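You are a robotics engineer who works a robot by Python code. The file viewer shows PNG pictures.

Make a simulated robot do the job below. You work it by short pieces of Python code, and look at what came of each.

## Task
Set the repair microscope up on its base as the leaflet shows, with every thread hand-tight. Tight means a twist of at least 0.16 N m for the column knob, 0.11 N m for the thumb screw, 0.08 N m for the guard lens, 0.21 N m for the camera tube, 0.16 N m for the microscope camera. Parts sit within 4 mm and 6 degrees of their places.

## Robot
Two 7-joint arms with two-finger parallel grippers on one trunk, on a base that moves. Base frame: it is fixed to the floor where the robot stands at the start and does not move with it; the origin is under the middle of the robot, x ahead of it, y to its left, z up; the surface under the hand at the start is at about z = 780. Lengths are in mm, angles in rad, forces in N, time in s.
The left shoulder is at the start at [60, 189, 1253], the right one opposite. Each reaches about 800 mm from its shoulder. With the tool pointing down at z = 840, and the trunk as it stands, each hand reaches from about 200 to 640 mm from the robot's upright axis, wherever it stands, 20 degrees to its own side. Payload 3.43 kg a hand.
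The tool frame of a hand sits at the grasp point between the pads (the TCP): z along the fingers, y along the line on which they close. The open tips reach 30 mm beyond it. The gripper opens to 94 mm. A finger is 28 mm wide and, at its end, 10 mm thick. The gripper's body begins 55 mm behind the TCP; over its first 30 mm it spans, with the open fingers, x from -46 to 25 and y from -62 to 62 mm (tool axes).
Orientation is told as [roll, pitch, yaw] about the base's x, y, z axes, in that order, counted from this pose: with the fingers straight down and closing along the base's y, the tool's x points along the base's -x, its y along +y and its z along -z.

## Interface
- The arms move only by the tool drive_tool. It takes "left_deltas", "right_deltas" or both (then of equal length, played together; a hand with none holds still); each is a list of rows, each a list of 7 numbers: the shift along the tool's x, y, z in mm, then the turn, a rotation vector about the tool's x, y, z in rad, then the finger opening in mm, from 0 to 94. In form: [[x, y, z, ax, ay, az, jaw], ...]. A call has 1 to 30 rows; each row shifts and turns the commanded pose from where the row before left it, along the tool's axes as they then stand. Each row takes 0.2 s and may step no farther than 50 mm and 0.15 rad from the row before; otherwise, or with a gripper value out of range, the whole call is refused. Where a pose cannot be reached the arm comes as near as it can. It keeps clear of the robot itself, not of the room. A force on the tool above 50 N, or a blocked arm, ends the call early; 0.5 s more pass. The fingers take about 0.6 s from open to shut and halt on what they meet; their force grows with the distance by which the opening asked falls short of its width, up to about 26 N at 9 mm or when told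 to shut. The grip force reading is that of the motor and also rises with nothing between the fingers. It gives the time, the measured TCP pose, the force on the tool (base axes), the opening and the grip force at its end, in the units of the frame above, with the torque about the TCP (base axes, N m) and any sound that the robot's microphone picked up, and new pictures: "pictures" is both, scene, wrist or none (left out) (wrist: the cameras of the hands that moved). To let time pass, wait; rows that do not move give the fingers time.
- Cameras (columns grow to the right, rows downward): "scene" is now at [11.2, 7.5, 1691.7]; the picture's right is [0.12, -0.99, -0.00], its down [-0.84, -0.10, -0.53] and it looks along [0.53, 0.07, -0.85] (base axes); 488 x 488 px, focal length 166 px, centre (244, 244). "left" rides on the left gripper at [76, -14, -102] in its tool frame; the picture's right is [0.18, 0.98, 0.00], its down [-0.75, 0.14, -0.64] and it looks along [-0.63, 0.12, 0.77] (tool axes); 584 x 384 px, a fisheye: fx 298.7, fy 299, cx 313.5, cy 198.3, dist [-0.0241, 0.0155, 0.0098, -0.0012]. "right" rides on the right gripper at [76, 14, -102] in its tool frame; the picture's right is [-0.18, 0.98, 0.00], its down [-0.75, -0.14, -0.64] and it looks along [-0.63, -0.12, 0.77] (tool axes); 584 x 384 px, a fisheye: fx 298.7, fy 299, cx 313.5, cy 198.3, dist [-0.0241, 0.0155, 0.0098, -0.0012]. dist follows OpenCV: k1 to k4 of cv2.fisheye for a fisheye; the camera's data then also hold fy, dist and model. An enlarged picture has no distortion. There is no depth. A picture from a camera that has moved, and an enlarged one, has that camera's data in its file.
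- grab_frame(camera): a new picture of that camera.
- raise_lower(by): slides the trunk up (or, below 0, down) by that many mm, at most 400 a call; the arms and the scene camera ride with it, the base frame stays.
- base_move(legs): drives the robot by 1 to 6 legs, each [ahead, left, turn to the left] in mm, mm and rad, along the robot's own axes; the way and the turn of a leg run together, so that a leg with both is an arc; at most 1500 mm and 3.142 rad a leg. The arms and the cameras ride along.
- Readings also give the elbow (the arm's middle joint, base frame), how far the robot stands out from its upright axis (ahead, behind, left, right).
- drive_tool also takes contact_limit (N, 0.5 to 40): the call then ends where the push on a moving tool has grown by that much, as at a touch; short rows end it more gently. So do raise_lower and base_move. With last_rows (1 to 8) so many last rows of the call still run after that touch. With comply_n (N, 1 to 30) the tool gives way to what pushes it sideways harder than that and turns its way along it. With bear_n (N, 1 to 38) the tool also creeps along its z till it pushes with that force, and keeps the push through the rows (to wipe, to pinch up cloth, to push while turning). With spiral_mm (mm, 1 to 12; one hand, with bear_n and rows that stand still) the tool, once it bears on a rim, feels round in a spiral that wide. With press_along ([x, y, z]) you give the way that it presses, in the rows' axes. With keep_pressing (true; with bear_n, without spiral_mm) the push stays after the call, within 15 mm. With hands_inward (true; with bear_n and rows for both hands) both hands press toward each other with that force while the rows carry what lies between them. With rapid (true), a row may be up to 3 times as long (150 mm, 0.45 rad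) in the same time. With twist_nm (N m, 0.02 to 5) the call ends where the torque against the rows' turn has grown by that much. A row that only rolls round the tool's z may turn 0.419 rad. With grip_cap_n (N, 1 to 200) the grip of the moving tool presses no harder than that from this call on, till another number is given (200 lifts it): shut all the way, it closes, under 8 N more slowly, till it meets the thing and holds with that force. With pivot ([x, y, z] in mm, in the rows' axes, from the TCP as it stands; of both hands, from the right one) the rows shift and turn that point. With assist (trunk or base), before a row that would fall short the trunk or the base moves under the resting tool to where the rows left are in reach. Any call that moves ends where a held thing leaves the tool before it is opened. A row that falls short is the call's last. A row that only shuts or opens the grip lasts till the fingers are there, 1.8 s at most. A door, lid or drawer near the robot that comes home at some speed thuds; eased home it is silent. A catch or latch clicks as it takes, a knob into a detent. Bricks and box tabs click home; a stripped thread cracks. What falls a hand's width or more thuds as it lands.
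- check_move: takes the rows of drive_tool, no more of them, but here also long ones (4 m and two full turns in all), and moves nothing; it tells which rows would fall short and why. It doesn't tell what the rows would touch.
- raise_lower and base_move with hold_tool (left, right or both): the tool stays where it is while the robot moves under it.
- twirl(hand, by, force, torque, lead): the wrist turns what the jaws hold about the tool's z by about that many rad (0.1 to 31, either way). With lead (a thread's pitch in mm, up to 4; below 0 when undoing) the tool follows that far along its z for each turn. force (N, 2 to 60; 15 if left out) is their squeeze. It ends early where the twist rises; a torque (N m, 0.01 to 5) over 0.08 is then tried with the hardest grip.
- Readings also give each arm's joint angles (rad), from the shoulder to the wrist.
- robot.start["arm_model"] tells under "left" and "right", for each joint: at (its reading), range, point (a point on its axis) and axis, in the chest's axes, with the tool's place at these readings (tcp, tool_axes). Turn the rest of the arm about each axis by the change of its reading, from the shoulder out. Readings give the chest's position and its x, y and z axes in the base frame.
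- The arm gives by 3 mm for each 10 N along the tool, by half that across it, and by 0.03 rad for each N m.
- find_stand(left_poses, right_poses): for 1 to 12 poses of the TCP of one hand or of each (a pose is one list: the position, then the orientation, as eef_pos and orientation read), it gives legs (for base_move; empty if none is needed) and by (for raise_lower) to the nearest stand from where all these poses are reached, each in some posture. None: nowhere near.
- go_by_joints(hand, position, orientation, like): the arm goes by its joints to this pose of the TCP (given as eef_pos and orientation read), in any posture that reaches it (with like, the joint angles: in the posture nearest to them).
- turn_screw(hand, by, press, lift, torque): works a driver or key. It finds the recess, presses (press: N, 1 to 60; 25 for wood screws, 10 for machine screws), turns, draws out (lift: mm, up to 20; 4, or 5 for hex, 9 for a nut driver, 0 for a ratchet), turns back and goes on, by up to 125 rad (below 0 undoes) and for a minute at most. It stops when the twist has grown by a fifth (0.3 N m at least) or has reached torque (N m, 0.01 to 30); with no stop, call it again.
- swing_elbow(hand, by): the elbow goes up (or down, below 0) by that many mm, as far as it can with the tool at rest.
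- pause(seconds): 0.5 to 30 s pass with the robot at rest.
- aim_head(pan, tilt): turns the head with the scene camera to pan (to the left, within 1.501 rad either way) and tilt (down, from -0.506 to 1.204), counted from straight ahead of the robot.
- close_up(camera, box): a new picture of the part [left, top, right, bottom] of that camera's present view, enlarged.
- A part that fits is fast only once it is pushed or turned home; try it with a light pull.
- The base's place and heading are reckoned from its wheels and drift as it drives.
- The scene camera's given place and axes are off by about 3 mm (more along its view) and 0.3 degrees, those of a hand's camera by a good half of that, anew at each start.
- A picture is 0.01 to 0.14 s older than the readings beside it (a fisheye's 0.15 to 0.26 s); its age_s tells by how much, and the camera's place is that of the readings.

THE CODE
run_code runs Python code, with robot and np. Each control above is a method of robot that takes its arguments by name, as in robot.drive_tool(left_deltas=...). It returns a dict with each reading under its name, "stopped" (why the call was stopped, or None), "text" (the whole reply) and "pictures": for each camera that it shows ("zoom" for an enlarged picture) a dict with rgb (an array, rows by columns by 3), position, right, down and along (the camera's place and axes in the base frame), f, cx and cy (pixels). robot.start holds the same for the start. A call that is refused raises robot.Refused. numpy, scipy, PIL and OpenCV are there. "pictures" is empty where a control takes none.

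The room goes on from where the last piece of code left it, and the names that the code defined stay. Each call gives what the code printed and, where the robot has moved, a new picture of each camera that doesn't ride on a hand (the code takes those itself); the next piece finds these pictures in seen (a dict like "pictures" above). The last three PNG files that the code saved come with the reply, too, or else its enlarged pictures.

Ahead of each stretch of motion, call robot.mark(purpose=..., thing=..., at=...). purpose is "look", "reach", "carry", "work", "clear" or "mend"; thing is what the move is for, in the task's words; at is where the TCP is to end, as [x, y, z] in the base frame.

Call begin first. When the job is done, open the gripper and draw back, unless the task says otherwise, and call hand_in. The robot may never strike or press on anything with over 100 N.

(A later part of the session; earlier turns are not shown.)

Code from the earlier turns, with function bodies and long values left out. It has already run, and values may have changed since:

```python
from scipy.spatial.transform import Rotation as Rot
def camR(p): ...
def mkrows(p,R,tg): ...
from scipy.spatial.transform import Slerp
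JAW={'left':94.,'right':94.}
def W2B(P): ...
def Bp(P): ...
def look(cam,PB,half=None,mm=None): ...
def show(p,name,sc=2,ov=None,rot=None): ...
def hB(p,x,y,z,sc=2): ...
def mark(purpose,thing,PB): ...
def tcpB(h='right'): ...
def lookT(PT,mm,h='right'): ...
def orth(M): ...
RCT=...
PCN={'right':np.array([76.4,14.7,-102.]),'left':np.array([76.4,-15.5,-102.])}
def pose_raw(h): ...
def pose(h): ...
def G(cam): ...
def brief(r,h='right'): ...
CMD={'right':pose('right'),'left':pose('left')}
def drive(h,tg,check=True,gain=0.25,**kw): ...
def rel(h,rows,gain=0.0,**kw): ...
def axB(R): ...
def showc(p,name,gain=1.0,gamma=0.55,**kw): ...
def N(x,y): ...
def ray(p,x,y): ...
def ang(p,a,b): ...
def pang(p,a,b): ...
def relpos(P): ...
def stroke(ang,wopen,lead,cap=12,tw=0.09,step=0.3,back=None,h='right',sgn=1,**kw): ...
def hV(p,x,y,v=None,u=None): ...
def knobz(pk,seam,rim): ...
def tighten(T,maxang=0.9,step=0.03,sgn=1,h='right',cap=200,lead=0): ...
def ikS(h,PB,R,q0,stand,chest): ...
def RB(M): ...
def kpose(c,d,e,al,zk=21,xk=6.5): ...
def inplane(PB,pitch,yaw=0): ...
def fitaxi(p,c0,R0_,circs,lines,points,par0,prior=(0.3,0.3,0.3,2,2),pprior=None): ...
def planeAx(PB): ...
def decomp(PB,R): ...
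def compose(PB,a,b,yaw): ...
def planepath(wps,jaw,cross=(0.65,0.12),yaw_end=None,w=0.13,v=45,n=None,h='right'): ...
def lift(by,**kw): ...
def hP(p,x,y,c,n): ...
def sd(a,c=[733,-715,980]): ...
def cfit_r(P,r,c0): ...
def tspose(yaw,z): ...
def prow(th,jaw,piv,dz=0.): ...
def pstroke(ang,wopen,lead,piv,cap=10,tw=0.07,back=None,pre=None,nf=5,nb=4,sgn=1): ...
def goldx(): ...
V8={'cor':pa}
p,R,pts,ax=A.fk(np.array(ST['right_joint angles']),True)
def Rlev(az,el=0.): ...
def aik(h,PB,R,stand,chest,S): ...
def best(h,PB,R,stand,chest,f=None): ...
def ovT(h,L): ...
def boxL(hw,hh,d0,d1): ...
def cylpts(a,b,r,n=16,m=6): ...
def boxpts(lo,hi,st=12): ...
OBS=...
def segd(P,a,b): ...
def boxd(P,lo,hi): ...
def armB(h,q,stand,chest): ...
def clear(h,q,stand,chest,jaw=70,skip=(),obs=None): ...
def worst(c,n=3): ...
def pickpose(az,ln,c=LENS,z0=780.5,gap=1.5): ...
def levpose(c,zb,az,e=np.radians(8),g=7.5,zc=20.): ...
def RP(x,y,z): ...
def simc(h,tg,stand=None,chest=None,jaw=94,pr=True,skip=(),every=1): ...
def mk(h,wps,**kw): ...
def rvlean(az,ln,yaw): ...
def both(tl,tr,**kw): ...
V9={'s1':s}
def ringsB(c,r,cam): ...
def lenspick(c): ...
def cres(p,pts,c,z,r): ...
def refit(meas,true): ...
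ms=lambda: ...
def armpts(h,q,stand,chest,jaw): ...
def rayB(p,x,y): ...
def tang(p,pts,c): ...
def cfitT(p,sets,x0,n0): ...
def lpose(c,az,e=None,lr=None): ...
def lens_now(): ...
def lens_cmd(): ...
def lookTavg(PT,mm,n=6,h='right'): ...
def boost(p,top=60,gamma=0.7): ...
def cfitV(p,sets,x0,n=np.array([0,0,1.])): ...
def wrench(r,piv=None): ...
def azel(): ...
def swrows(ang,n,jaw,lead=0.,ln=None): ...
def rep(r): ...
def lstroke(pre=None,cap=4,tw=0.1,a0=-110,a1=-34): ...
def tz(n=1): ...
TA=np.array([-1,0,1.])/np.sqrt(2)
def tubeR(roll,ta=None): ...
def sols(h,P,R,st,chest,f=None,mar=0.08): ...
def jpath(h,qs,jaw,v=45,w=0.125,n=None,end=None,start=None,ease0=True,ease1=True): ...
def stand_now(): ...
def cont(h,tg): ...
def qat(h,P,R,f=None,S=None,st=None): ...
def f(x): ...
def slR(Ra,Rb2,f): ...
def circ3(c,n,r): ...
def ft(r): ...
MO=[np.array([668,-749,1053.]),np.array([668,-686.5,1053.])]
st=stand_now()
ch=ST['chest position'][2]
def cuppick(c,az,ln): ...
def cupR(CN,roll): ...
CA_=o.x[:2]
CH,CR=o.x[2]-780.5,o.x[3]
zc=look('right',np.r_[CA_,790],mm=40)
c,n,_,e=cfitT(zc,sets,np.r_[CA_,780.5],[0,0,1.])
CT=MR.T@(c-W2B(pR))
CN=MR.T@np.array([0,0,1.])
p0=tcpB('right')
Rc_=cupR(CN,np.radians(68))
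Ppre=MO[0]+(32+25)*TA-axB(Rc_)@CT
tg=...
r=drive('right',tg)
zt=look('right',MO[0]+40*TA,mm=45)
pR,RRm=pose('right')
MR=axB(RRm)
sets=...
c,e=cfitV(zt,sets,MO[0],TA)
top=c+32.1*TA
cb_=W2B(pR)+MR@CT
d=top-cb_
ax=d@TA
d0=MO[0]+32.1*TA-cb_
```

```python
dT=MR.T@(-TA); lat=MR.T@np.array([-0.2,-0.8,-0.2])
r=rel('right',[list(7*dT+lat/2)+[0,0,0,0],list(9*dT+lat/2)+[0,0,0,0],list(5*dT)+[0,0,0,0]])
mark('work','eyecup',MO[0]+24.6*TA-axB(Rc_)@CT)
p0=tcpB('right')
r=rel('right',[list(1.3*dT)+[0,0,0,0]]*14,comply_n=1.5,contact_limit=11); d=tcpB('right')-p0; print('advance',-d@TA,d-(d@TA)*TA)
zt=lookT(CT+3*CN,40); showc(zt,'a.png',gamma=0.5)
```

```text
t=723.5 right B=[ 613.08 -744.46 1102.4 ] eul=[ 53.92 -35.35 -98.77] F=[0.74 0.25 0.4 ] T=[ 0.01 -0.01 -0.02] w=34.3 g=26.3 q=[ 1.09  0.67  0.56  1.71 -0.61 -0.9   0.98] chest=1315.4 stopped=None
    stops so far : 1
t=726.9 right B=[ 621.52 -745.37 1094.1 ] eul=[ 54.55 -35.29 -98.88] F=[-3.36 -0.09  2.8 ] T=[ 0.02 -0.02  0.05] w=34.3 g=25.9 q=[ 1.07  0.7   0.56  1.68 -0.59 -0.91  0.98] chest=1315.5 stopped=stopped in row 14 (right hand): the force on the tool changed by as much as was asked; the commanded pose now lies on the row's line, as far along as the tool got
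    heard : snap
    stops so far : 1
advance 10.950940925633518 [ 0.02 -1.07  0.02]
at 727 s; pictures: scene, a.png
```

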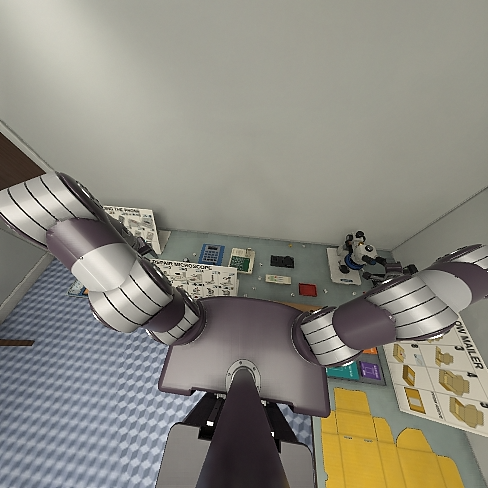

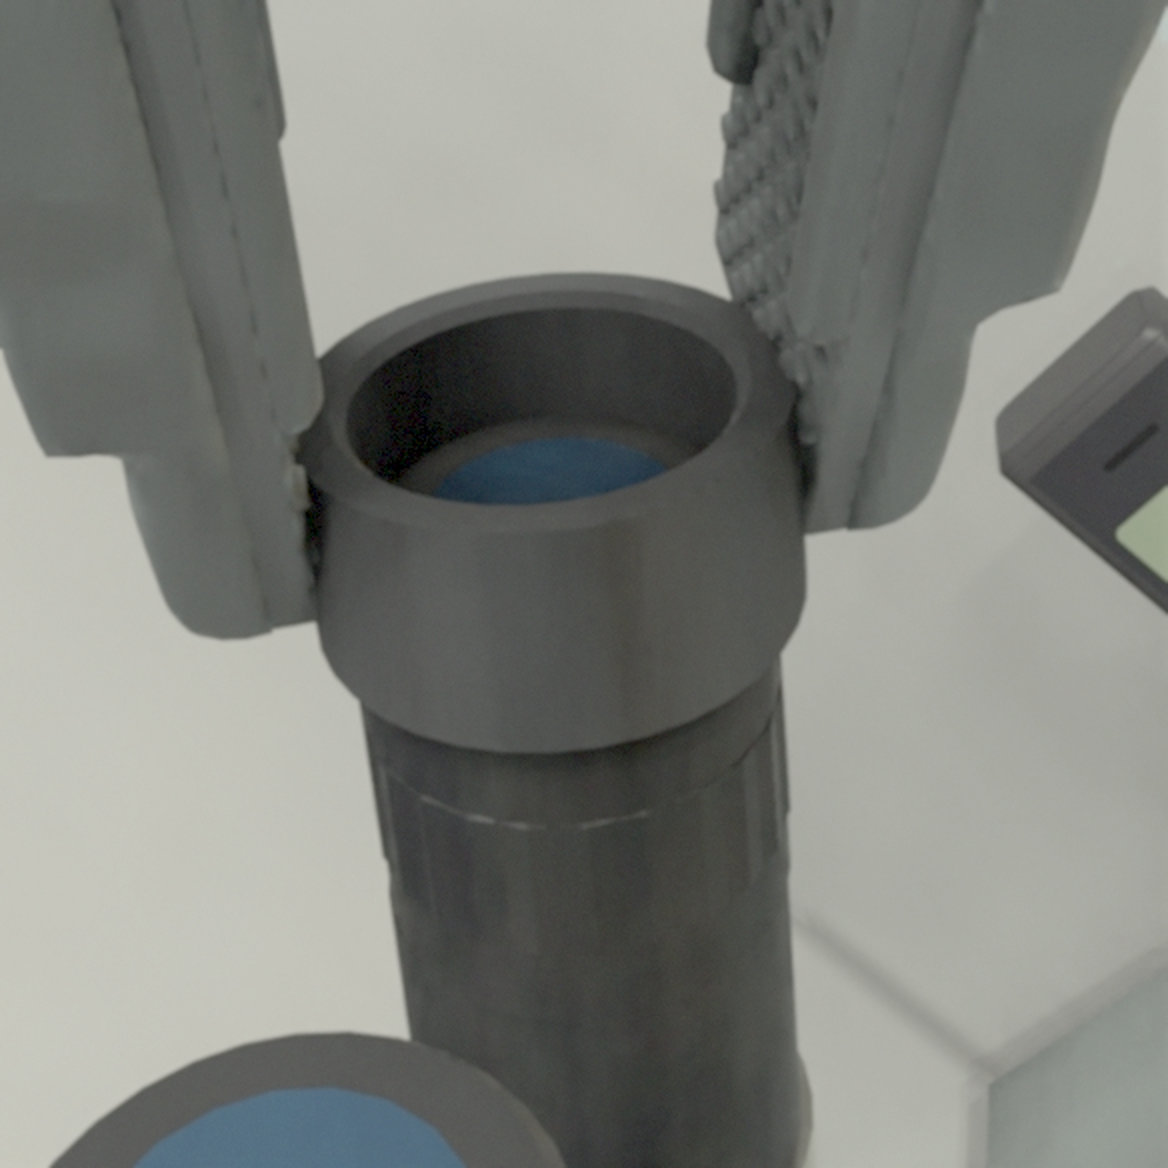

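```python
CMD['right']=pose('right'); p0=tcpB('right'); R0_=CMD['right'][1]
OBS['ep1']=np.r_[cylpts(MO[0],MO[0]+25*TA,16),cylpts(MO[0]+25*TA,MO[0]+42*TA,18.4)]; OBS.pop('cup',None)
CB_=np.array([448,-123.]); Pg,Rg=cuppick(CB_,95,25); Pp=Pg+[0,-16,48]
JAW['right']=48
t1=[(Bp(p0+1.5*TA),R0_,48)]+mk('right',[(p0+40*TA,R0_,48)],v=16,ease=False)
qe=qat('right',Pp,Rg,lambda q:q[5]<0); print(qe)
s0=cont('right',t1); qv=(s0[0]+qe)/2; 
t2=jpath('right',[qe],50,end=(Pp,Rg),start=s0,ease0=False)
tg=t1+t2; print(len(tg)); Q=simc('right',tg)
```

```text
[-0.64  1.07  0.84  1.68 -0.55 -0.77 -0.56]
29
0 [ 620. -745. 1095.] [ 1.07  0.7   0.57  1.68 -0.59 -0.92  0.97] [0.] [('ep1', 6, 't1'), ('tubes', 29, 't2')]
1 [ 612. -745. 1104.] [ 1.1   0.67  0.57  1.71 -0.62 -0.92  0.98] [0.] [('ep1', 6, 't1'), ('ep2', 39, 't1')]
2 [ 602. -745. 1113.] [ 1.12  0.64  0.57  1.74 -0.64 -0.92  0.99] [0.] [('ep1', 14, 't2'), ('ep2', 46, 't1')]
3 [ 593. -745. 1123.] [ 1.14  0.6   0.56  1.78 -0.68 -0.91  1.  ] [0.] [('ep1', 26, 't2'), ('ep2', 54, 't1')]
4 [ 620. -714. 1107.] [ 1.06  0.62  0.58  1.77 -0.67 -0.91  0.93] [0.] [('ep1', 1, 't2'), ('ep2', 17, 't1')]
5 [ 644. -682. 1092.] [ 0.98  0.64  0.6   1.76 -0.66 -0.9   0.86] [0.] [('ep2', 0, 't2'), ('tubes', 10, 't2')]
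6 [ 664. -648. 1078.] [ 0.9   0.66  0.61  1.75 -0.66 -0.89  0.79] [0.] [('tubes', 0, 't2'), ('ep2', 0, 'f2')]
7 [ 681. -614. 1064.] [ 0.82  0.68  0.63  1.75 -0.65 -0.88  0.72] [0.] [('tubes', 18, 'f2'), ('ep2', 19, 'f2')]
8 [ 694. -578. 1050.] [ 0.75  0.69  0.65  1.74 -0.65 -0.88  0.65] [0.] [('ep2', 31, 'hous'), ('tubes', 49, 'hous2')]
9 [ 703. -543. 1037.] [ 0.67  0.71  0.66  1.73 -0.64 -0.87  0.59] [0.] [('ep2', 63, 'hous'), ('tubes', 65, 'hous2')]
10 [ 709. -507. 1024.] [ 0.59  0.73  0.68  1.72 -0.64 -0.86  0.52] [0.] [('tubes', 94, 'hous2'), ('ep2', 94, 'hous2')]
11 [ 712. -472. 1012.] [ 0.52  0.74  0.7   1.72 -0.64 -0.85  0.46] [0.] [('tubes', 123, 'hous2'), ('ep2', 124, 'hous2')]
12 [ 711. -438.  999.] [ 0.44  0.76  0.71  1.71 -0.63 -0.84  0.39] [0.] [('tubes', 153, 'hous2'), ('ep2', 154, 'hous')]
13 [ 707. -405.  988.] [ 0.37  0.78  0.73  1.7  -0.63 -0.84  0.33] [0.] [('holder', 140, 't2'), ('table', 168, 't2')]
14 [ 701. -372.  976.] [ 0.29  0.79  0.75  1.69 -0.62 -0.83  0.27] [0.] [('holder', 125, 't2'), ('table', 157, 't2')]
15 [ 691. -342.  965.] [ 0.22  0.81  0.76  1.68 -0.62 -0.82  0.2 ] [0.] [('holder', 115, 't2'), ('table', 147, 't2')]
16 [ 680. -313.  955.] [ 0.15  0.83  0.78  1.68 -0.61 -0.81  0.14] [0.] [('holder', 106, 't2'), ('table', 137, 't2')]
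17 [ 665. -286.  945.] [ 0.07  0.84  0.8   1.67 -0.61 -0.81  0.08] [0.] [('holder', 99, 't2'), ('table', 127, 't2')]
18 [ 649. -261.  935.] [ 0.    0.86  0.81  1.66 -0.61 -0.8   0.02] [0.] [('holder', 96, 't2'), ('table', 118, 't2')]
19 [ 631. -238.  925.] [-0.07  0.87  0.83  1.65 -0.6  -0.79 -0.04] [0.] [('holder', 96, 't2'), ('table', 109, 't2')]
20 [ 611. -217.  916.] [-0.14  0.89  0.85  1.65 -0.6  -0.78 -0.1 ] [0.] [('table', 101, 't2'), ('holder', 102, 't2')]
21 [ 590. -199.  908.] [-0.21  0.9   0.86  1.64 -0.6  -0.77 -0.16] [0.] [('table', 93, 't2'), ('leaf', 99, 'hous')]
22 [ 568. -184.  900.] [-0.28  0.92  0.88  1.63 -0.59 -0.77 -0.22] [0.] [('leaf', 77, 'hous'), ('table', 85, 't2')]
23 [ 545. -170.  892.] [-0.35  0.93  0.9   1.62 -0.59 -0.76 -0.28] [0.] [('leaf', 61, 'hous'), ('table', 77, 't2')]
24 [ 522. -160.  884.] [-0.42  0.95  0.91  1.61 -0.59 -0.75 -0.34] [0.] [('leaf', 54, 'hous'), ('table', 70, 't2')]
25 [ 498. -152.  877.] [-0.49  0.96  0.93  1.61 -0.59 -0.74 -0.4 ] [0.] [('leaf', 48, 't1'), ('table', 63, 't2')]
26 [ 474. -146.  870.] [-0.56  0.97  0.95  1.6  -0.58 -0.73 -0.46] [0.] [('leaf', 40, 't1'), ('table', 57, 't2')]
27 [ 457. -144.  866.] [-0.61  0.98  0.96  1.59 -0.58 -0.73 -0.5 ] [0.] [('leaf', 39, 't1'), ('table', 52, 't2')]
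28 [ 448. -143.  864.] [-0.63  0.99  0.96  1.59 -0.58 -0.72 -0.53] [0.1] [('leaf', 41, 't1'), ('table', 50, 't2')]
at 727 s; pictures: none, as the robot has not moved
```

```python
for k,v in OBS.items(): print(k,np.round(v.min(0)),np.round(v.max(0)))
print(CB_,MO,TA)
for n in ['t1','t2','tg']:
    if n in globals(): print(n,len(globals()[n]))
```

```text
tubes [ 655. -761.  995.] [ 723. -669. 1063.]
head [ 695. -753.  950.] [ 772. -677. 1047.]
ring [ 685. -764.  898.] [ 830. -666.  922.]
column [ 788. -758.  798.] [ 868. -672. 1020.]
base [ 643. -798.  797.] [ 885. -632.  798.]
phone [  580. -1020.   800.] [ 725. -880.  962.]
tray [ 548. -527.  790.] [ 615. -430.  801.]
key [ 575. -600.  785.] [ 599. -576.  791.]
eyep [ 420. -580.  800.] [ 492. -220.  807.]
mailer [ 100. -975.  780.] [ 535. -845. 1060.]
leaf [405. -80. 780.] [ 540.  340. 1065.]
holder [ 715. -395.  790.] [ 795. -250.  812.]
ep1 [ 625. -767. 1042.] [ 679. -731. 1096.]
ep2 [ 634. -702. 1042.] [ 679. -671. 1087.]
key2 [ 583. -758.  783.] [ 607. -734.  791.]
[ 448. -123.] [array([ 668., -749., 1053.]), array([ 668. , -686.5, 1053. ])] [-0.71  0.    0.71]
t1 4
t2 25
tg 29
at 727 s; pictures: none, as the robot has not moved
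```

```python
JAW['right']=34.3
P0,Rc0=W2B(CMD['right'][0]),CMD['right'][1]
print(P0,axB(Rc0).round(2))
Pg,Rg=cuppick(CB_,95,25); Pp=Pg+[0,-16,48]
print(Pg,Pp,axB(Rg).round(2))
print(np.degrees(Rot.from_matrix(Rc0.T@Rg).magnitude()))
sl=Slerp([0,1],Rot.from_matrix([Rc0,Rg])); S=lambda t: sl([t]).as_matrix()[0]
print([ (W2B(t[0]).round(),t[2]) for t in t1])
JAW['right']=24
wps=[(P0+45*TA,Rc0,48),(np.array([555,-690,1120.]),S(0.15),56),(np.array([500,-400,1000.]),S(0.65),56),(Pp+[0,-25,40],Rg,56),(Pp,Rg,56)]
tg=mk('right',wps)
Q=simc('right',tg,skip=('eyep',))
```

```text
[ 621.34 -744.76 1094.28] [[ 0.13  0.65  0.75]
 [ 0.81  0.37 -0.46]
 [-0.58  0.66 -0.47]]
[ 448.35 -126.98  815.61] [ 448.35 -142.98  863.61] [[ 0.08 -1.   -0.04]
 [-0.9  -0.09  0.42]
 [-0.42  0.   -0.91]]
166.1275094983788
[(array([ 620., -745., 1095.]), 48), (array([ 612., -745., 1104.]), 48.0), (array([ 602., -745., 1113.]), 48.0), (array([ 593., -745., 1123.]), 48.0)]
0 [ 606. -745. 1109.] [ 1.11  0.65  0.57  1.73 -0.63 -0.92  0.98] [0.] [('ep1', 7, 't1'), ('ep2', 43, 't1')]
1 [ 585. -737. 1125.] [ 1.18  0.59  0.57  1.8  -0.75 -0.94  0.97] [0.] [('ep1', 34, 't2'), ('ep2', 53, 't1')]
2 [ 575. -721. 1123.] [ 1.23  0.58  0.59  1.82 -0.88 -0.99  0.91] [0.] [('ep1', 43, 't2'), ('ep2', 50, 't1')]
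3 [ 564. -705. 1122.] [ 1.28  0.58  0.6   1.83 -1.02 -1.03  0.84] [0.] [('ep1', 54, 't2'), ('ep2', 56, 't1')]
4 [ 555. -687. 1118.] [ 1.32  0.58  0.61  1.84 -1.14 -1.06  0.76] [0.] [('ep2', 62, 't1'), ('ep1', 62, 't2')]
5 [ 550. -662. 1108.] [ 1.34  0.59  0.64  1.85 -1.23 -1.08  0.66] [0.] [('ep2', 68, 't2'), ('ep1', 70, 't2')]
6 [ 545. -636. 1098.] [ 1.35  0.6   0.67  1.85 -1.31 -1.09  0.56] [0.] [('ep2', 67, 't2'), ('ep1', 85, 't2')]
7 [ 540. -610. 1087.] [ 1.36  0.61  0.7   1.86 -1.39 -1.09  0.45] [0.] [('ep2', 74, 't2'), ('tubes', 97, 't2')]
8 [ 535. -584. 1076.] [ 1.36  0.62  0.73  1.86 -1.45 -1.07  0.35] [0.] [('ep2', 89, 't2'), ('tubes', 106, 't2')]
9 [ 530. -559. 1066.] [ 1.35  0.62  0.76  1.87 -1.51 -1.05  0.25] [0.] [('ep2', 111, 't2'), ('tubes', 123, 't2')]
10 [ 525. -533. 1055.] [ 1.33  0.63  0.79  1.87 -1.56 -1.01  0.15] [0.] [('ep2', 136, 't2'), ('tubes', 144, 't2')]
11 [ 520. -507. 1044.] [ 1.3   0.63  0.83  1.87 -1.59 -0.98  0.04] [0.] [('ep2', 157, 'hous2'), ('tubes', 169, 't2')]
12 [ 515. -481. 1034.] [ 1.27  0.63  0.86  1.87 -1.6  -0.93 -0.06] [0.] [('ep2', 170, 'hous2'), ('tubes', 187, 'hous2')]
13 [ 510. -455. 1023.] [ 1.22  0.62  0.91  1.87 -1.6  -0.89 -0.16] [0.] [('ep2', 187, 'hous2'), ('tray', 188, 't2')]
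14 [ 506. -430. 1012.] [ 1.15  0.61  0.96  1.87 -1.57 -0.84 -0.27] [0.] [('tray', 178, 't2'), ('table', 198, 't2')]
15 [ 501. -403. 1001.] [ 1.07  0.6   1.02  1.86 -1.52 -0.8  -0.38] [0.] [('tray', 168, 't2'), ('table', 188, 't2')]
16 [ 494. -375.  989.] [ 0.96  0.59  1.09  1.85 -1.43 -0.77 -0.49] [0.] [('tray', 162, 't2'), ('table', 177, 't2')]
17 [ 488. -345.  977.] [ 0.82  0.57  1.17  1.82 -1.32 -0.76 -0.6 ] [0.] [('tray', 162, 't2'), ('table', 165, 't2')]
18 [ 481. -316.  965.] [ 0.64  0.55  1.25  1.78 -1.19 -0.76 -0.67] [0.1] [('table', 152, 't1'), ('tray', 170, 't2')]
19 [ 475. -286.  953.] [ 0.41  0.54  1.31  1.74 -1.05 -0.77 -0.71] [0.1] [('table', 139, 't1'), ('leaf', 166, 't1')]
20 [ 468. -257.  940.] [ 0.16  0.55  1.34  1.7  -0.91 -0.78 -0.7 ] [0.] [('table', 126, 't1'), ('leaf', 142, 't1')]
21 [ 462. -227.  928.] [-0.09  0.57  1.34  1.66 -0.8  -0.76 -0.65] [0.1] [('table', 114, 't1'), ('leaf', 118, 't1')]
22 [ 455. -198.  916.] [-0.32  0.6   1.31  1.61 -0.72 -0.72 -0.59] [0.1] [('leaf', 94, 't1'), ('table', 102, 't1')]
23 [ 449. -169.  901.] [-0.51  0.66  1.26  1.55 -0.7  -0.64 -0.51] [0.1] [('leaf', 66, 't2'), ('table', 87, 't1')]
24 [ 448. -151.  876.] [-0.6   0.77  1.25  1.44 -0.66 -0.64 -0.46] [0.] [('leaf', 49, 'hous'), ('table', 63, 't1')]
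25 [ 448. -143.  864.] [-0.63  0.83  1.23  1.38 -0.65 -0.64 -0.43] [0.] [('leaf', 42, 't1'), ('table', 50, 't1')]
at 727 s; pictures: none, as the robot has not moved
```

```python
mark('clear','far eyecup',P0+45*TA)
JAW['right']=48
wps=[(P0+50*TA,Rc0,48),(np.array([550,-690,1120.]),S(0.15),56),(np.array([495,-400,1000.]),S(0.65),56),(Pp+[0,-25,40],Rg,56),(Pp,Rg,56)]
tg=[(CMD['right'][0],Rc0,48)]+mk('right',wps)
print(len(tg))
r=drive('right',tg[:1]); brief(r)
mark('reach','near eyecup',Pp)
r=drive('right',tg[1:]); brief(r)
p=look('right',[448,-123,790],mm=45); V9['cupB']=p
show(p,'a.png',ov=[circ3([448,-123,780.5+16.8],[0,0,1],18.38)])
show(G('right'),'b.png')
showc(look('scene',[650,-715,1070],mm=110),'c.png')
```

```text
27
t=728.5 right B=[ 622.61 -745.04 1093.4 ] eul=[ 54.32 -35.29 -98.94] F=[0.52 0.23 0.5 ] T=[ 0.05 -0.01  0.02] w=48.4 g=0.0 q=[ 1.07  0.7   0.56  1.68 -0.59 -0.91  0.98] chest=1315.8 stopped=None
    left_mean force : [0.15, 0.17, 0.13]
    right_mean force : [-0.49, -0.02, -0.07]
    stops so far : 1
CHECK: right hand would fall short: row 21, 22, 23 (row 21: the arm would meet the robot's body; short by 34.0 mm and 0.122 rad; another posture of the arm reaches the last pose; with assist the robot looks for a place from which the rows are in reach)
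Traceback (most recent call last):
  File "code290", line 8, in <module>
    r=drive('right',tg[1:]); brief(r)
  File "code36", line 16, in drive
    if 'fall short' in c: print('CHECK:',c); raise RuntimeError('short')
                                             ^^^^^^^^^^^^^^^^^^^^^^^^^^^
RuntimeError: short
at 729 s; pictures: scene
```

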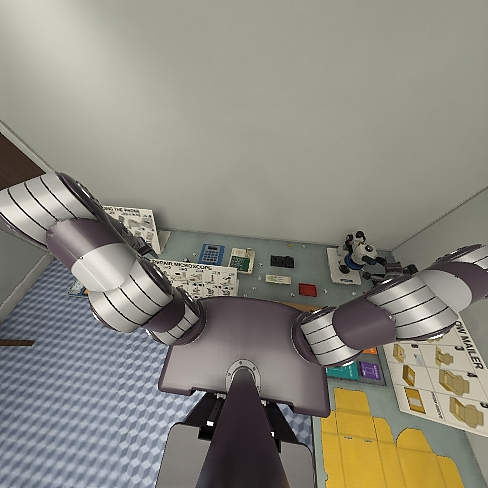

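```python
def chk(h,tg):
    rows=mkrows(*CMD[h],tg); return robot.check_move(**{h+'_deltas':rows[:30]})['text'][:330]
P0,Rc0=W2B(CMD['right'][0]),CMD['right'][1]
for via in [((545,-420,980),0.65,(500,-210,890)),((530,-420,950),0.7,(490,-200,880)),((530,-420,950),0.8,(480,-190,875))]:
    wps=[(P0+50*TA,Rc0,48),(np.array([550,-690,1120.]),S(0.15),56),(np.array(via[0],float),S(via[1]),56),(np.array(via[2],float),Rg,56),(Pp,Rg,56)]
    tg=mk('right',wps); print(len(tg),chk('right',tg+[(Bp(Pg),Rg,56)]))
Q=simc('right',tg,skip=('eyep',),every=2)
```

```text
27 every row is in reach
26 every row is in reach
27 every row is in reach
0 [ 606. -745. 1110.] [ 1.11  0.65  0.56  1.73 -0.64 -0.91  0.99] [0.] [('ep1', 9, 't1'), ('ep2', 45, 't1')]
2 [ 571. -722. 1126.] [ 1.24  0.58  0.58  1.82 -0.89 -0.99  0.91] [0.] [('ep1', 47, 't2'), ('ep2', 55, 't1')]
4 [ 551. -688. 1118.] [ 1.33  0.59  0.61  1.83 -1.16 -1.06  0.77] [0.] [('ep2', 65, 't1'), ('ep1', 65, 't2')]
6 [ 547. -651. 1095.] [ 1.36  0.64  0.64  1.8  -1.34 -1.08  0.6 ] [0.] [('ep2', 63, 't2'), ('ep1', 73, 't2')]
8 [ 544. -613. 1071.] [ 1.35  0.68  0.67  1.77 -1.5  -1.06  0.44] [0.] [('ep2', 66, 't2'), ('tubes', 85, 't2')]
10 [ 541. -575. 1048.] [ 1.31  0.72  0.69  1.74 -1.63 -1.02  0.3 ] [0.] [('ep2', 95, 't2'), ('tubes', 103, 't2')]
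12 [ 539. -537. 1024.] [ 1.24  0.75  0.72  1.71 -1.73 -0.94  0.15] [0.] [('ep2', 115, 'hous2'), ('tubes', 134, 'hous2')]
14 [ 536. -499. 1000.] [ 1.15  0.76  0.76  1.7  -1.78 -0.85  0.01] [0.] [('ep2', 133, 'hous2'), ('tubes', 146, 'hous2')]
16 [ 533. -461.  976.] [ 1.02  0.77  0.81  1.68 -1.79 -0.75 -0.12] [0.] [('tray', 143, 't2'), ('ep2', 159, 'hous2')]
18 [ 530. -421.  952.] [ 0.85  0.77  0.88  1.65 -1.74 -0.64 -0.26] [0.] [('tray', 119, 't2'), ('table', 139, 't1')]
20 [ 514. -345.  926.] [ 0.56  0.71  1.1   1.6  -1.42 -0.58 -0.52] [0.1] [('table', 112, 't1'), ('tray', 121, 't2')]
22 [ 496. -263.  899.] [ 0.11  0.69  1.27  1.48 -1.08 -0.59 -0.61] [0.1] [('table', 85, 't1'), ('leaf', 155, 't1')]
24 [ 474. -183.  873.] [-0.38  0.76  1.28  1.37 -0.84 -0.57 -0.49] [0.1] [('table', 60, 't1'), ('leaf', 82, 't1')]
26 [ 448. -143.  864.] [-0.63  0.79  1.31  1.32 -0.68 -0.62 -0.41] [0.] [('leaf', 44, 't1'), ('table', 50, 't1')]
at 729 s; pictures: scene
```

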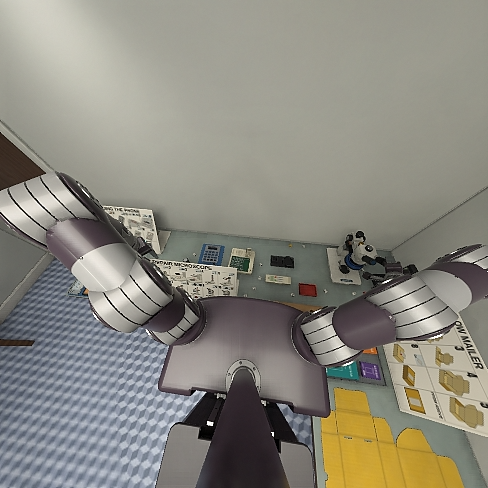

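```python
wps=[(P0+50*TA,Rc0,48),(np.array([550,-690,1120.]),S(0.15),56),(np.array([530,-420,955.]),S(0.7),56),(np.array([488,-205,885.]),Rg,56),(Pp,Rg,56)]
tg=mk('right',wps)
mark('reach','near eyecup',Pp)
r=drive('right',tg); brief(r)
p=look('right',[448,-123,790],mm=45); V9['cupB']=p
show(p,'a.png',ov=[circ3([448,-123,780.5+16.8],[0,0,1],18.38)])
show(G('right'),'b.png')
showc(look('scene',[650,-715,1070],mm=110),'c.png')
```

```text
(off commanded by [ 3.83 -0.57 -1.74] )
t=734.7 right B=[ 451.39 -143.16  862.1 ] eul=[  0.34 -24.98  94.89] F=[-0.54 -0.01 -0.7 ] T=[-0.01 -0.02  0.  ] w=56.3 g=0.1 q=[-0.61  0.84  1.2   1.4  -0.67 -0.64 -0.44] chest=1314.2 stopped=None
    stops so far : 1
at 735 s; pictures: scene, a.png, b.png, c.png
```

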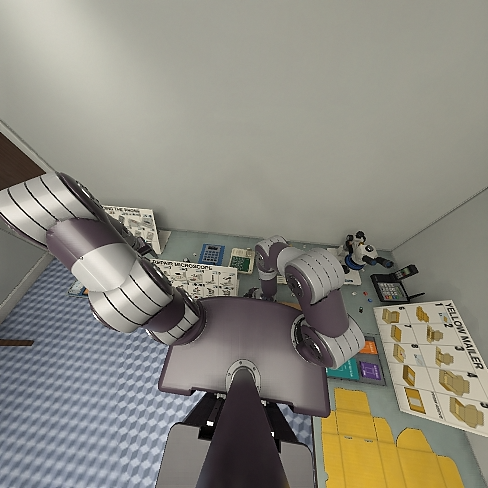

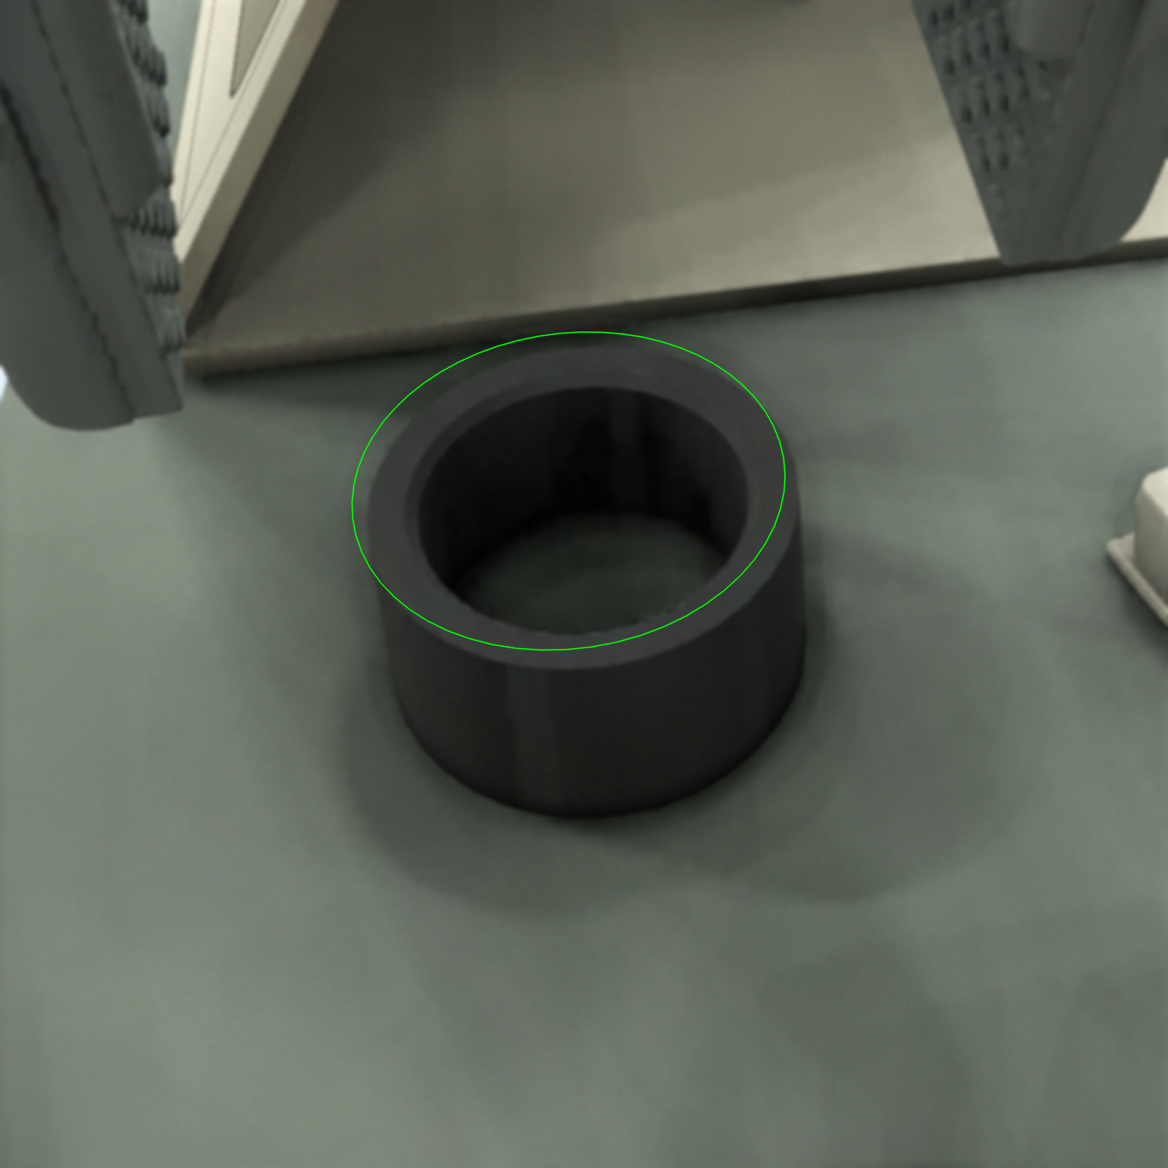

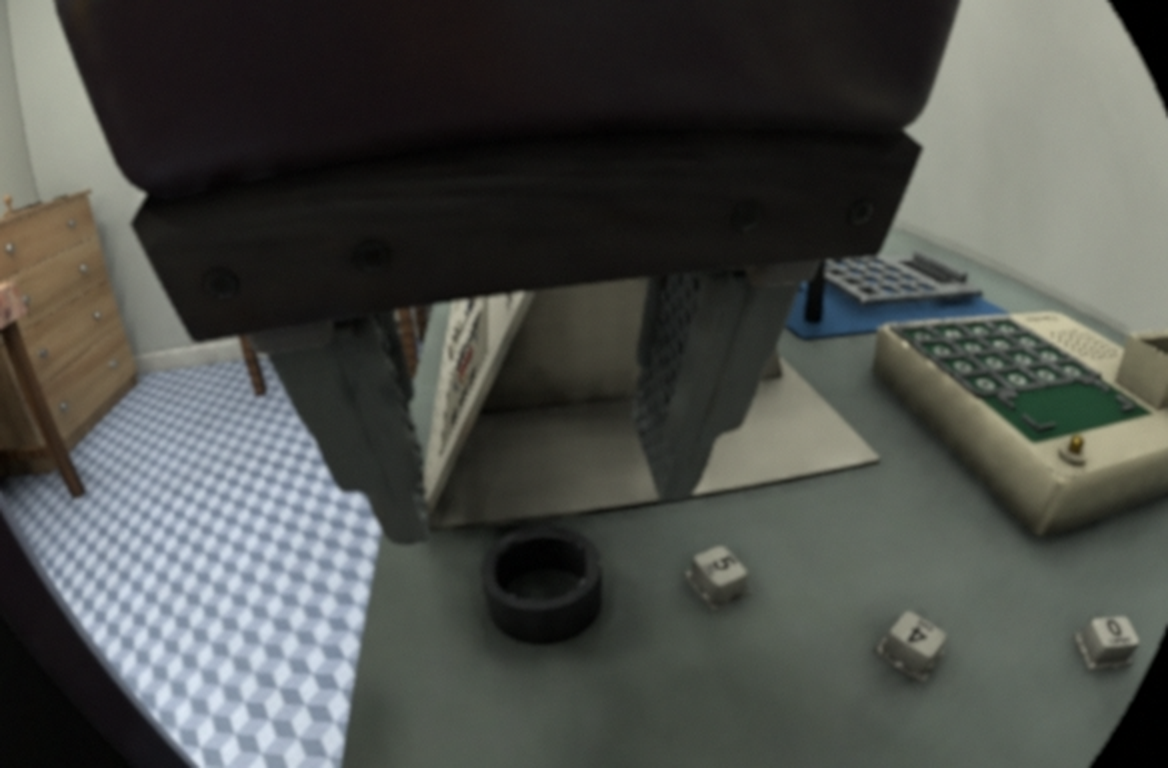

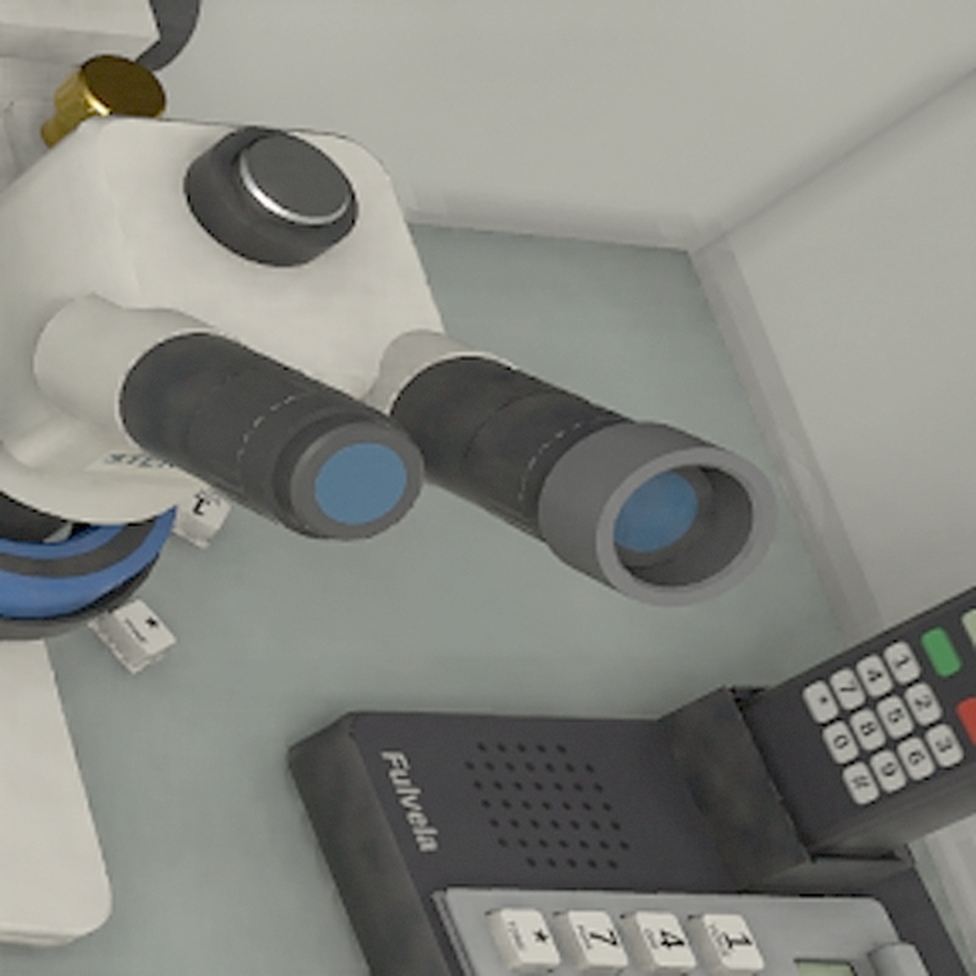

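```python
top=[(368,520),(385,445),(440,390),(520,354),(600,345),(690,362),(760,410),(800,490),(775,575),(700,640),(620,666),(560,669),(470,648),(400,598)]
bot=[(400,715),(440,765),(500,803),(585,817),(660,806),(740,768),(790,705)]
x,e=cfitV(p,[(top,16.8,18.38),(bot,0,18.38)],[448,-123,780.5]); print(x,e)
g=G('right')
for q_ in [(688,578),(712,608),(748,592)]: print(hB(g,*q_,x[2]))
print('leaf',hB(g,432,528,x[2]),hB(g,875,462,x[2]))
print(tcpB(),W2B(CMD['right'][0]),W2B(pose_raw('right')[0]))
show(p,'a.png',ov=[circ3(x+[0,0,16.8],[0,0,1],18.38),circ3(x,[0,0,1],18.38)])
```

```text
[ 449.06 -124.11  779.7 ] 0.48327515876577026
[ 496.41 -123.22  779.7 ]
[ 500.26 -138.08  779.7 ]
[ 513.7  -134.51  779.7 ]
leaf [409.76 -81.12 779.7 ] [595.51 -80.6  779.7 ]
[ 452.17 -143.55  861.87] [ 449.3  -143.12  863.17] [ 451.39 -143.16  862.1 ]
at 735 s; pictures: a.png
```

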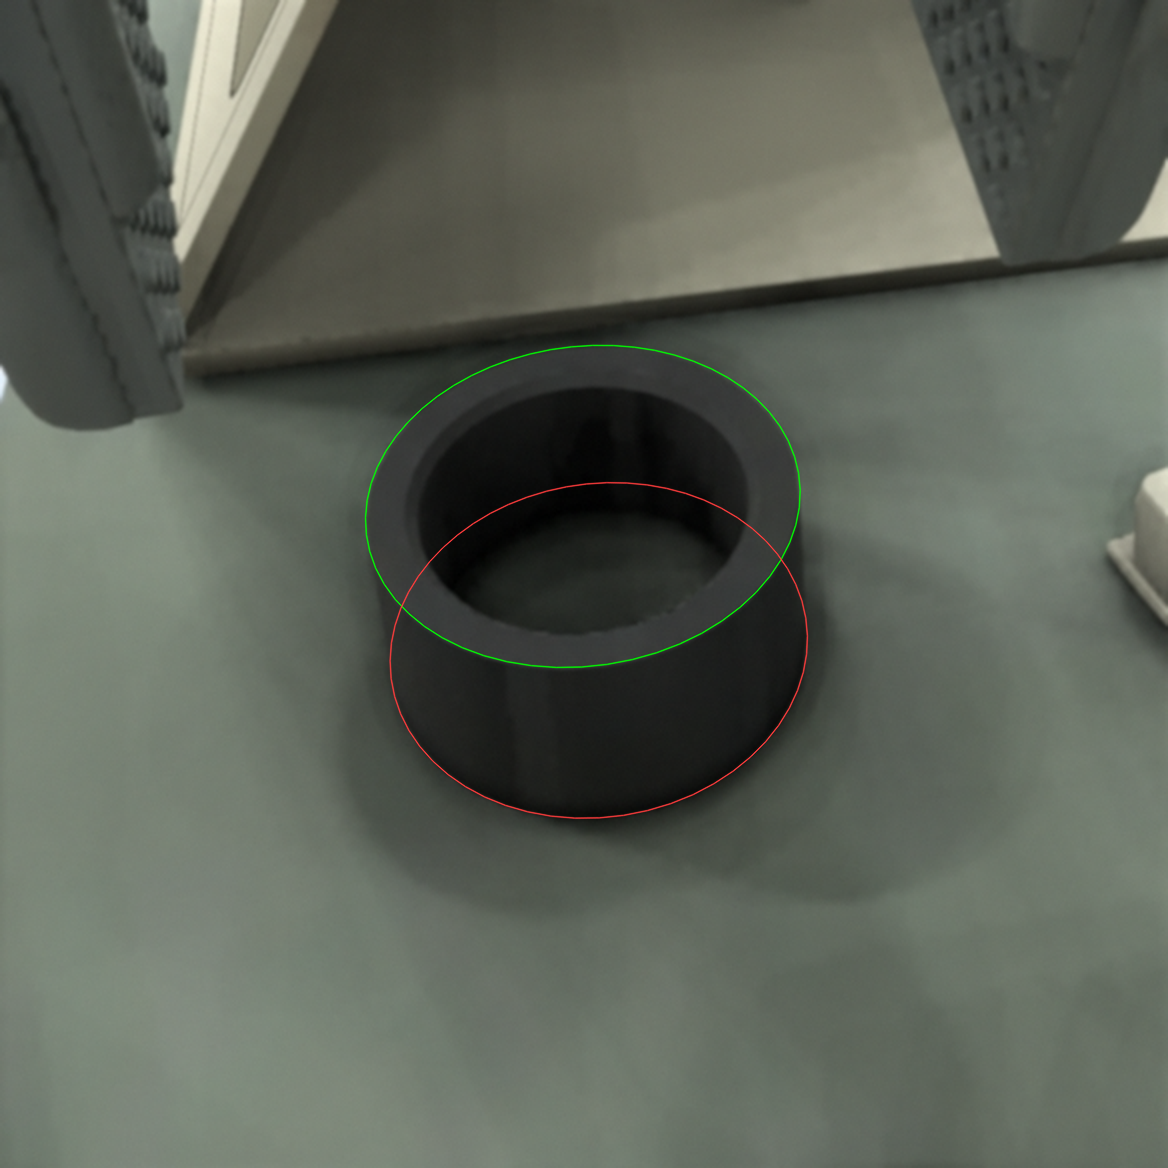

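```python
def camtcp(p,h='right'):
    Rc=orth(camR(g0[h])).T@RCT[h]; return np.array(g0[h]['position'])-Rc@PCN[h],Rc
g0={'right':robot.grab_frame(camera='right')['pictures']['right']}
pc,Rc=camtcp(p); print(W2B(pc))
Pg1,Rg1=cuppick(x[:2],95,25); Pg1[2]+=x[2]-780.5+0.3
d=Pg1-W2B(pc); Pt=W2B(CMD['right'][0])+d; print(d,Pt)
mark('reach','near eyecup',Pt)
tg=mk('right',[(Pt+[0,-3,14],Rg,52),(Pt,Rg,50)],v=30)
r=drive('right',tg); brief(r)
p=look('right',x+[0,0,10],mm=45); show(p,'a.png',ov=[circ3(x+[0,0,16.8],[0,0,1],18.38),circ3(x,[0,0,1],18.38)])
```

```text
[ 452.96 -143.94  861.63]
[ -3.55  15.85 -46.53] [ 445.75 -127.27  816.64]
t=736.3 right B=[ 447.43 -126.82  814.4 ] eul=[  0.34 -24.87  95.01] F=[-0.05 -0.41  0.9 ] T=[ 0.04 -0.01  0.01] w=49.6 g=0.2 q=[-0.69  1.05  1.16  1.22 -0.63 -0.63 -0.39] chest=1314.2 stopped=None
    stops so far : 1
at 736 s; pictures: scene, a.png
```

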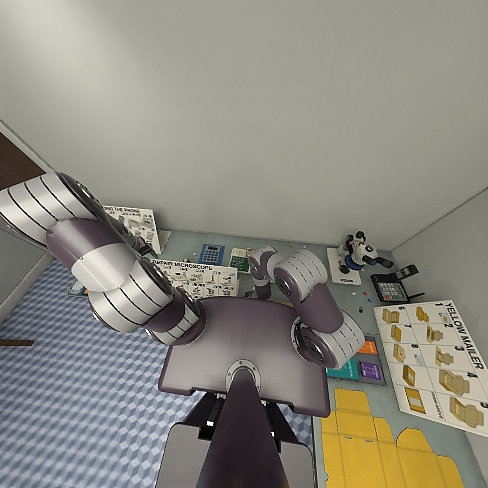

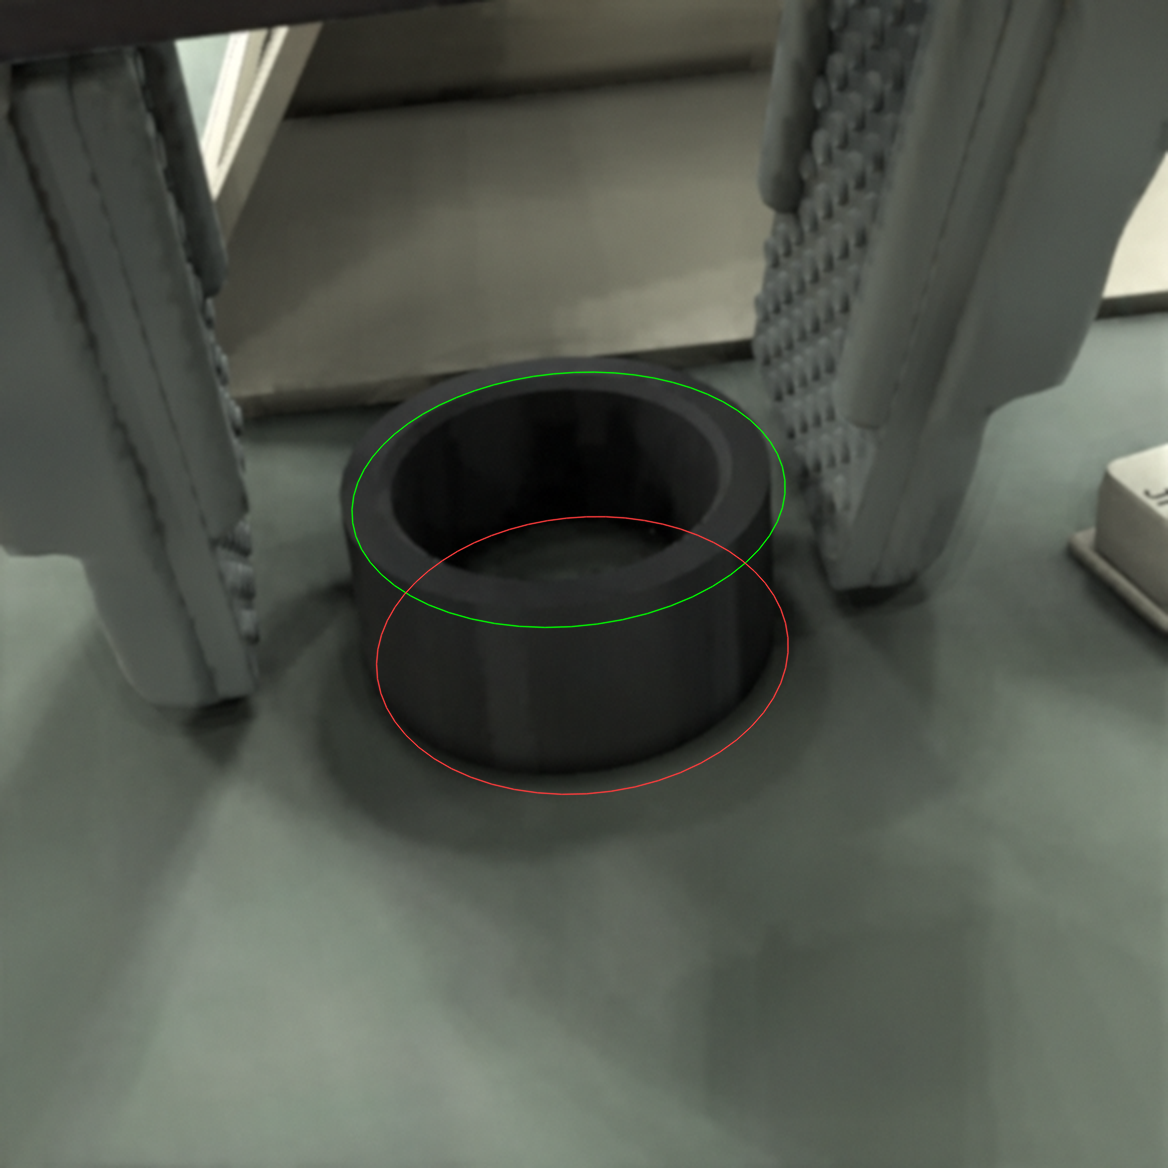

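```python
r=rel('right',[[0,0,0,0,0,0,24]],grip_cap_n=24)
p=look('right',x+[0,0,10],mm=35); V9['cupBg']=p; showc(p,'a.png')
print(CT,CN)
```

```text
t=736.9 right B=[ 447.   -127.09  814.8 ] eul=[ -0.23 -24.75  95.12] F=[-0.94 -0.49 -0.1 ] T=[ 0.    0.   -0.02] w=35.1 g=26.1 q=[-0.7   1.05  1.16  1.22 -0.61 -0.64 -0.41] chest=1314.2 stopped=None
    left_mean force : [-0.06, 0.09, -0.1]
    right_mean force : [-0.19, -0.38, -0.04]
    stops so far : 1
[12.07  0.09 34.57] [-0.5  -0.   -0.87]
at 737 s; pictures: scene, a.png
```

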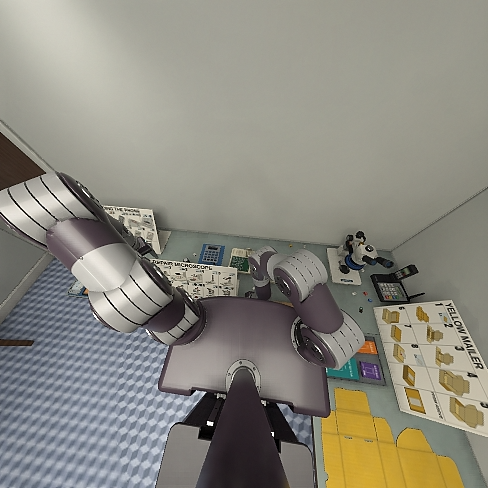

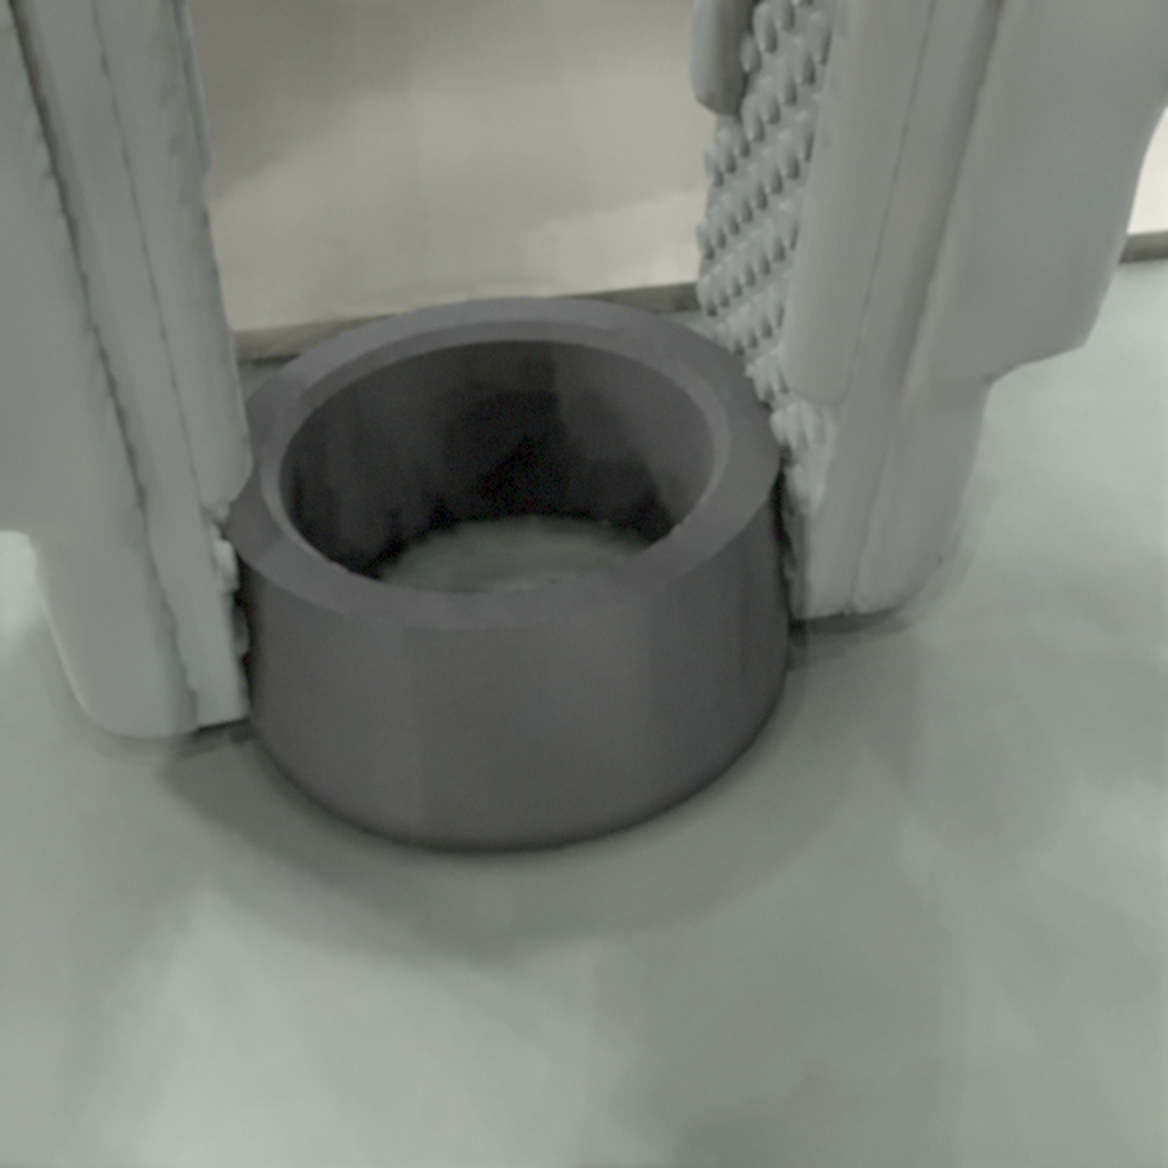

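```python
print(list(V9.keys()),list(V8.keys()))
top=[(229,530),(250,410),(320,348),(420,310),(530,296),(640,312),(735,362),(782,450),(752,520),(680,577),(570,617),(450,628),(340,610),(260,570)]
bot=[(262,738),(310,795),(390,838),(480,852),(580,840),(680,800),(760,730)]
x2,e=cfitV(p,[(top,16.8,18.38),(bot,0,18.38)],x); print(x2,e)
g0={'right':robot.grab_frame(camera='right')['pictures']['right']}
pc,Rc=camtcp(p)
CT_A,CN_A=CT.copy(),CN.copy()
CT=Rc.T@(Bp(x2)-pc); CN=Rc.T@np.array([0,0,1.]); print(CT,CN)
ks=[k for k in V9 if 'cup' in k.lower() and 'cupB' not in k]
for k,n in zip(ks[:3],'abc'): showc(V9[k],n+'.png')
```

```text
['s1', 'zs', 'zl', 'zr', 'zb', 'l1', 'zs2', 'lensA', 'l2', 'lensB', 'lensC', 'hoR', 'hoL', 'hoR2', 'hoL2', 'lh', 'ringA', 'lh2', 'ringB', 'ringC', 'ringD', 'ringE', 'ringF', 'ringG', 'ringH', 'ep', 'mic', 'eph', 'tubeA', 'tubeB', 'tubeC', 'cupA', 'cupAh', 'cupA2', 'cupB', 'cupBg'] ['cor', 'corl', 'lens5', 'z2', 'z3']
[ 446.05 -120.96  779.25] 0.3811093279248663
[10.99  0.42 34.35] [-0.42 -0.   -0.91]
at 737 s; pictures: a.png, b.png, c.png
```

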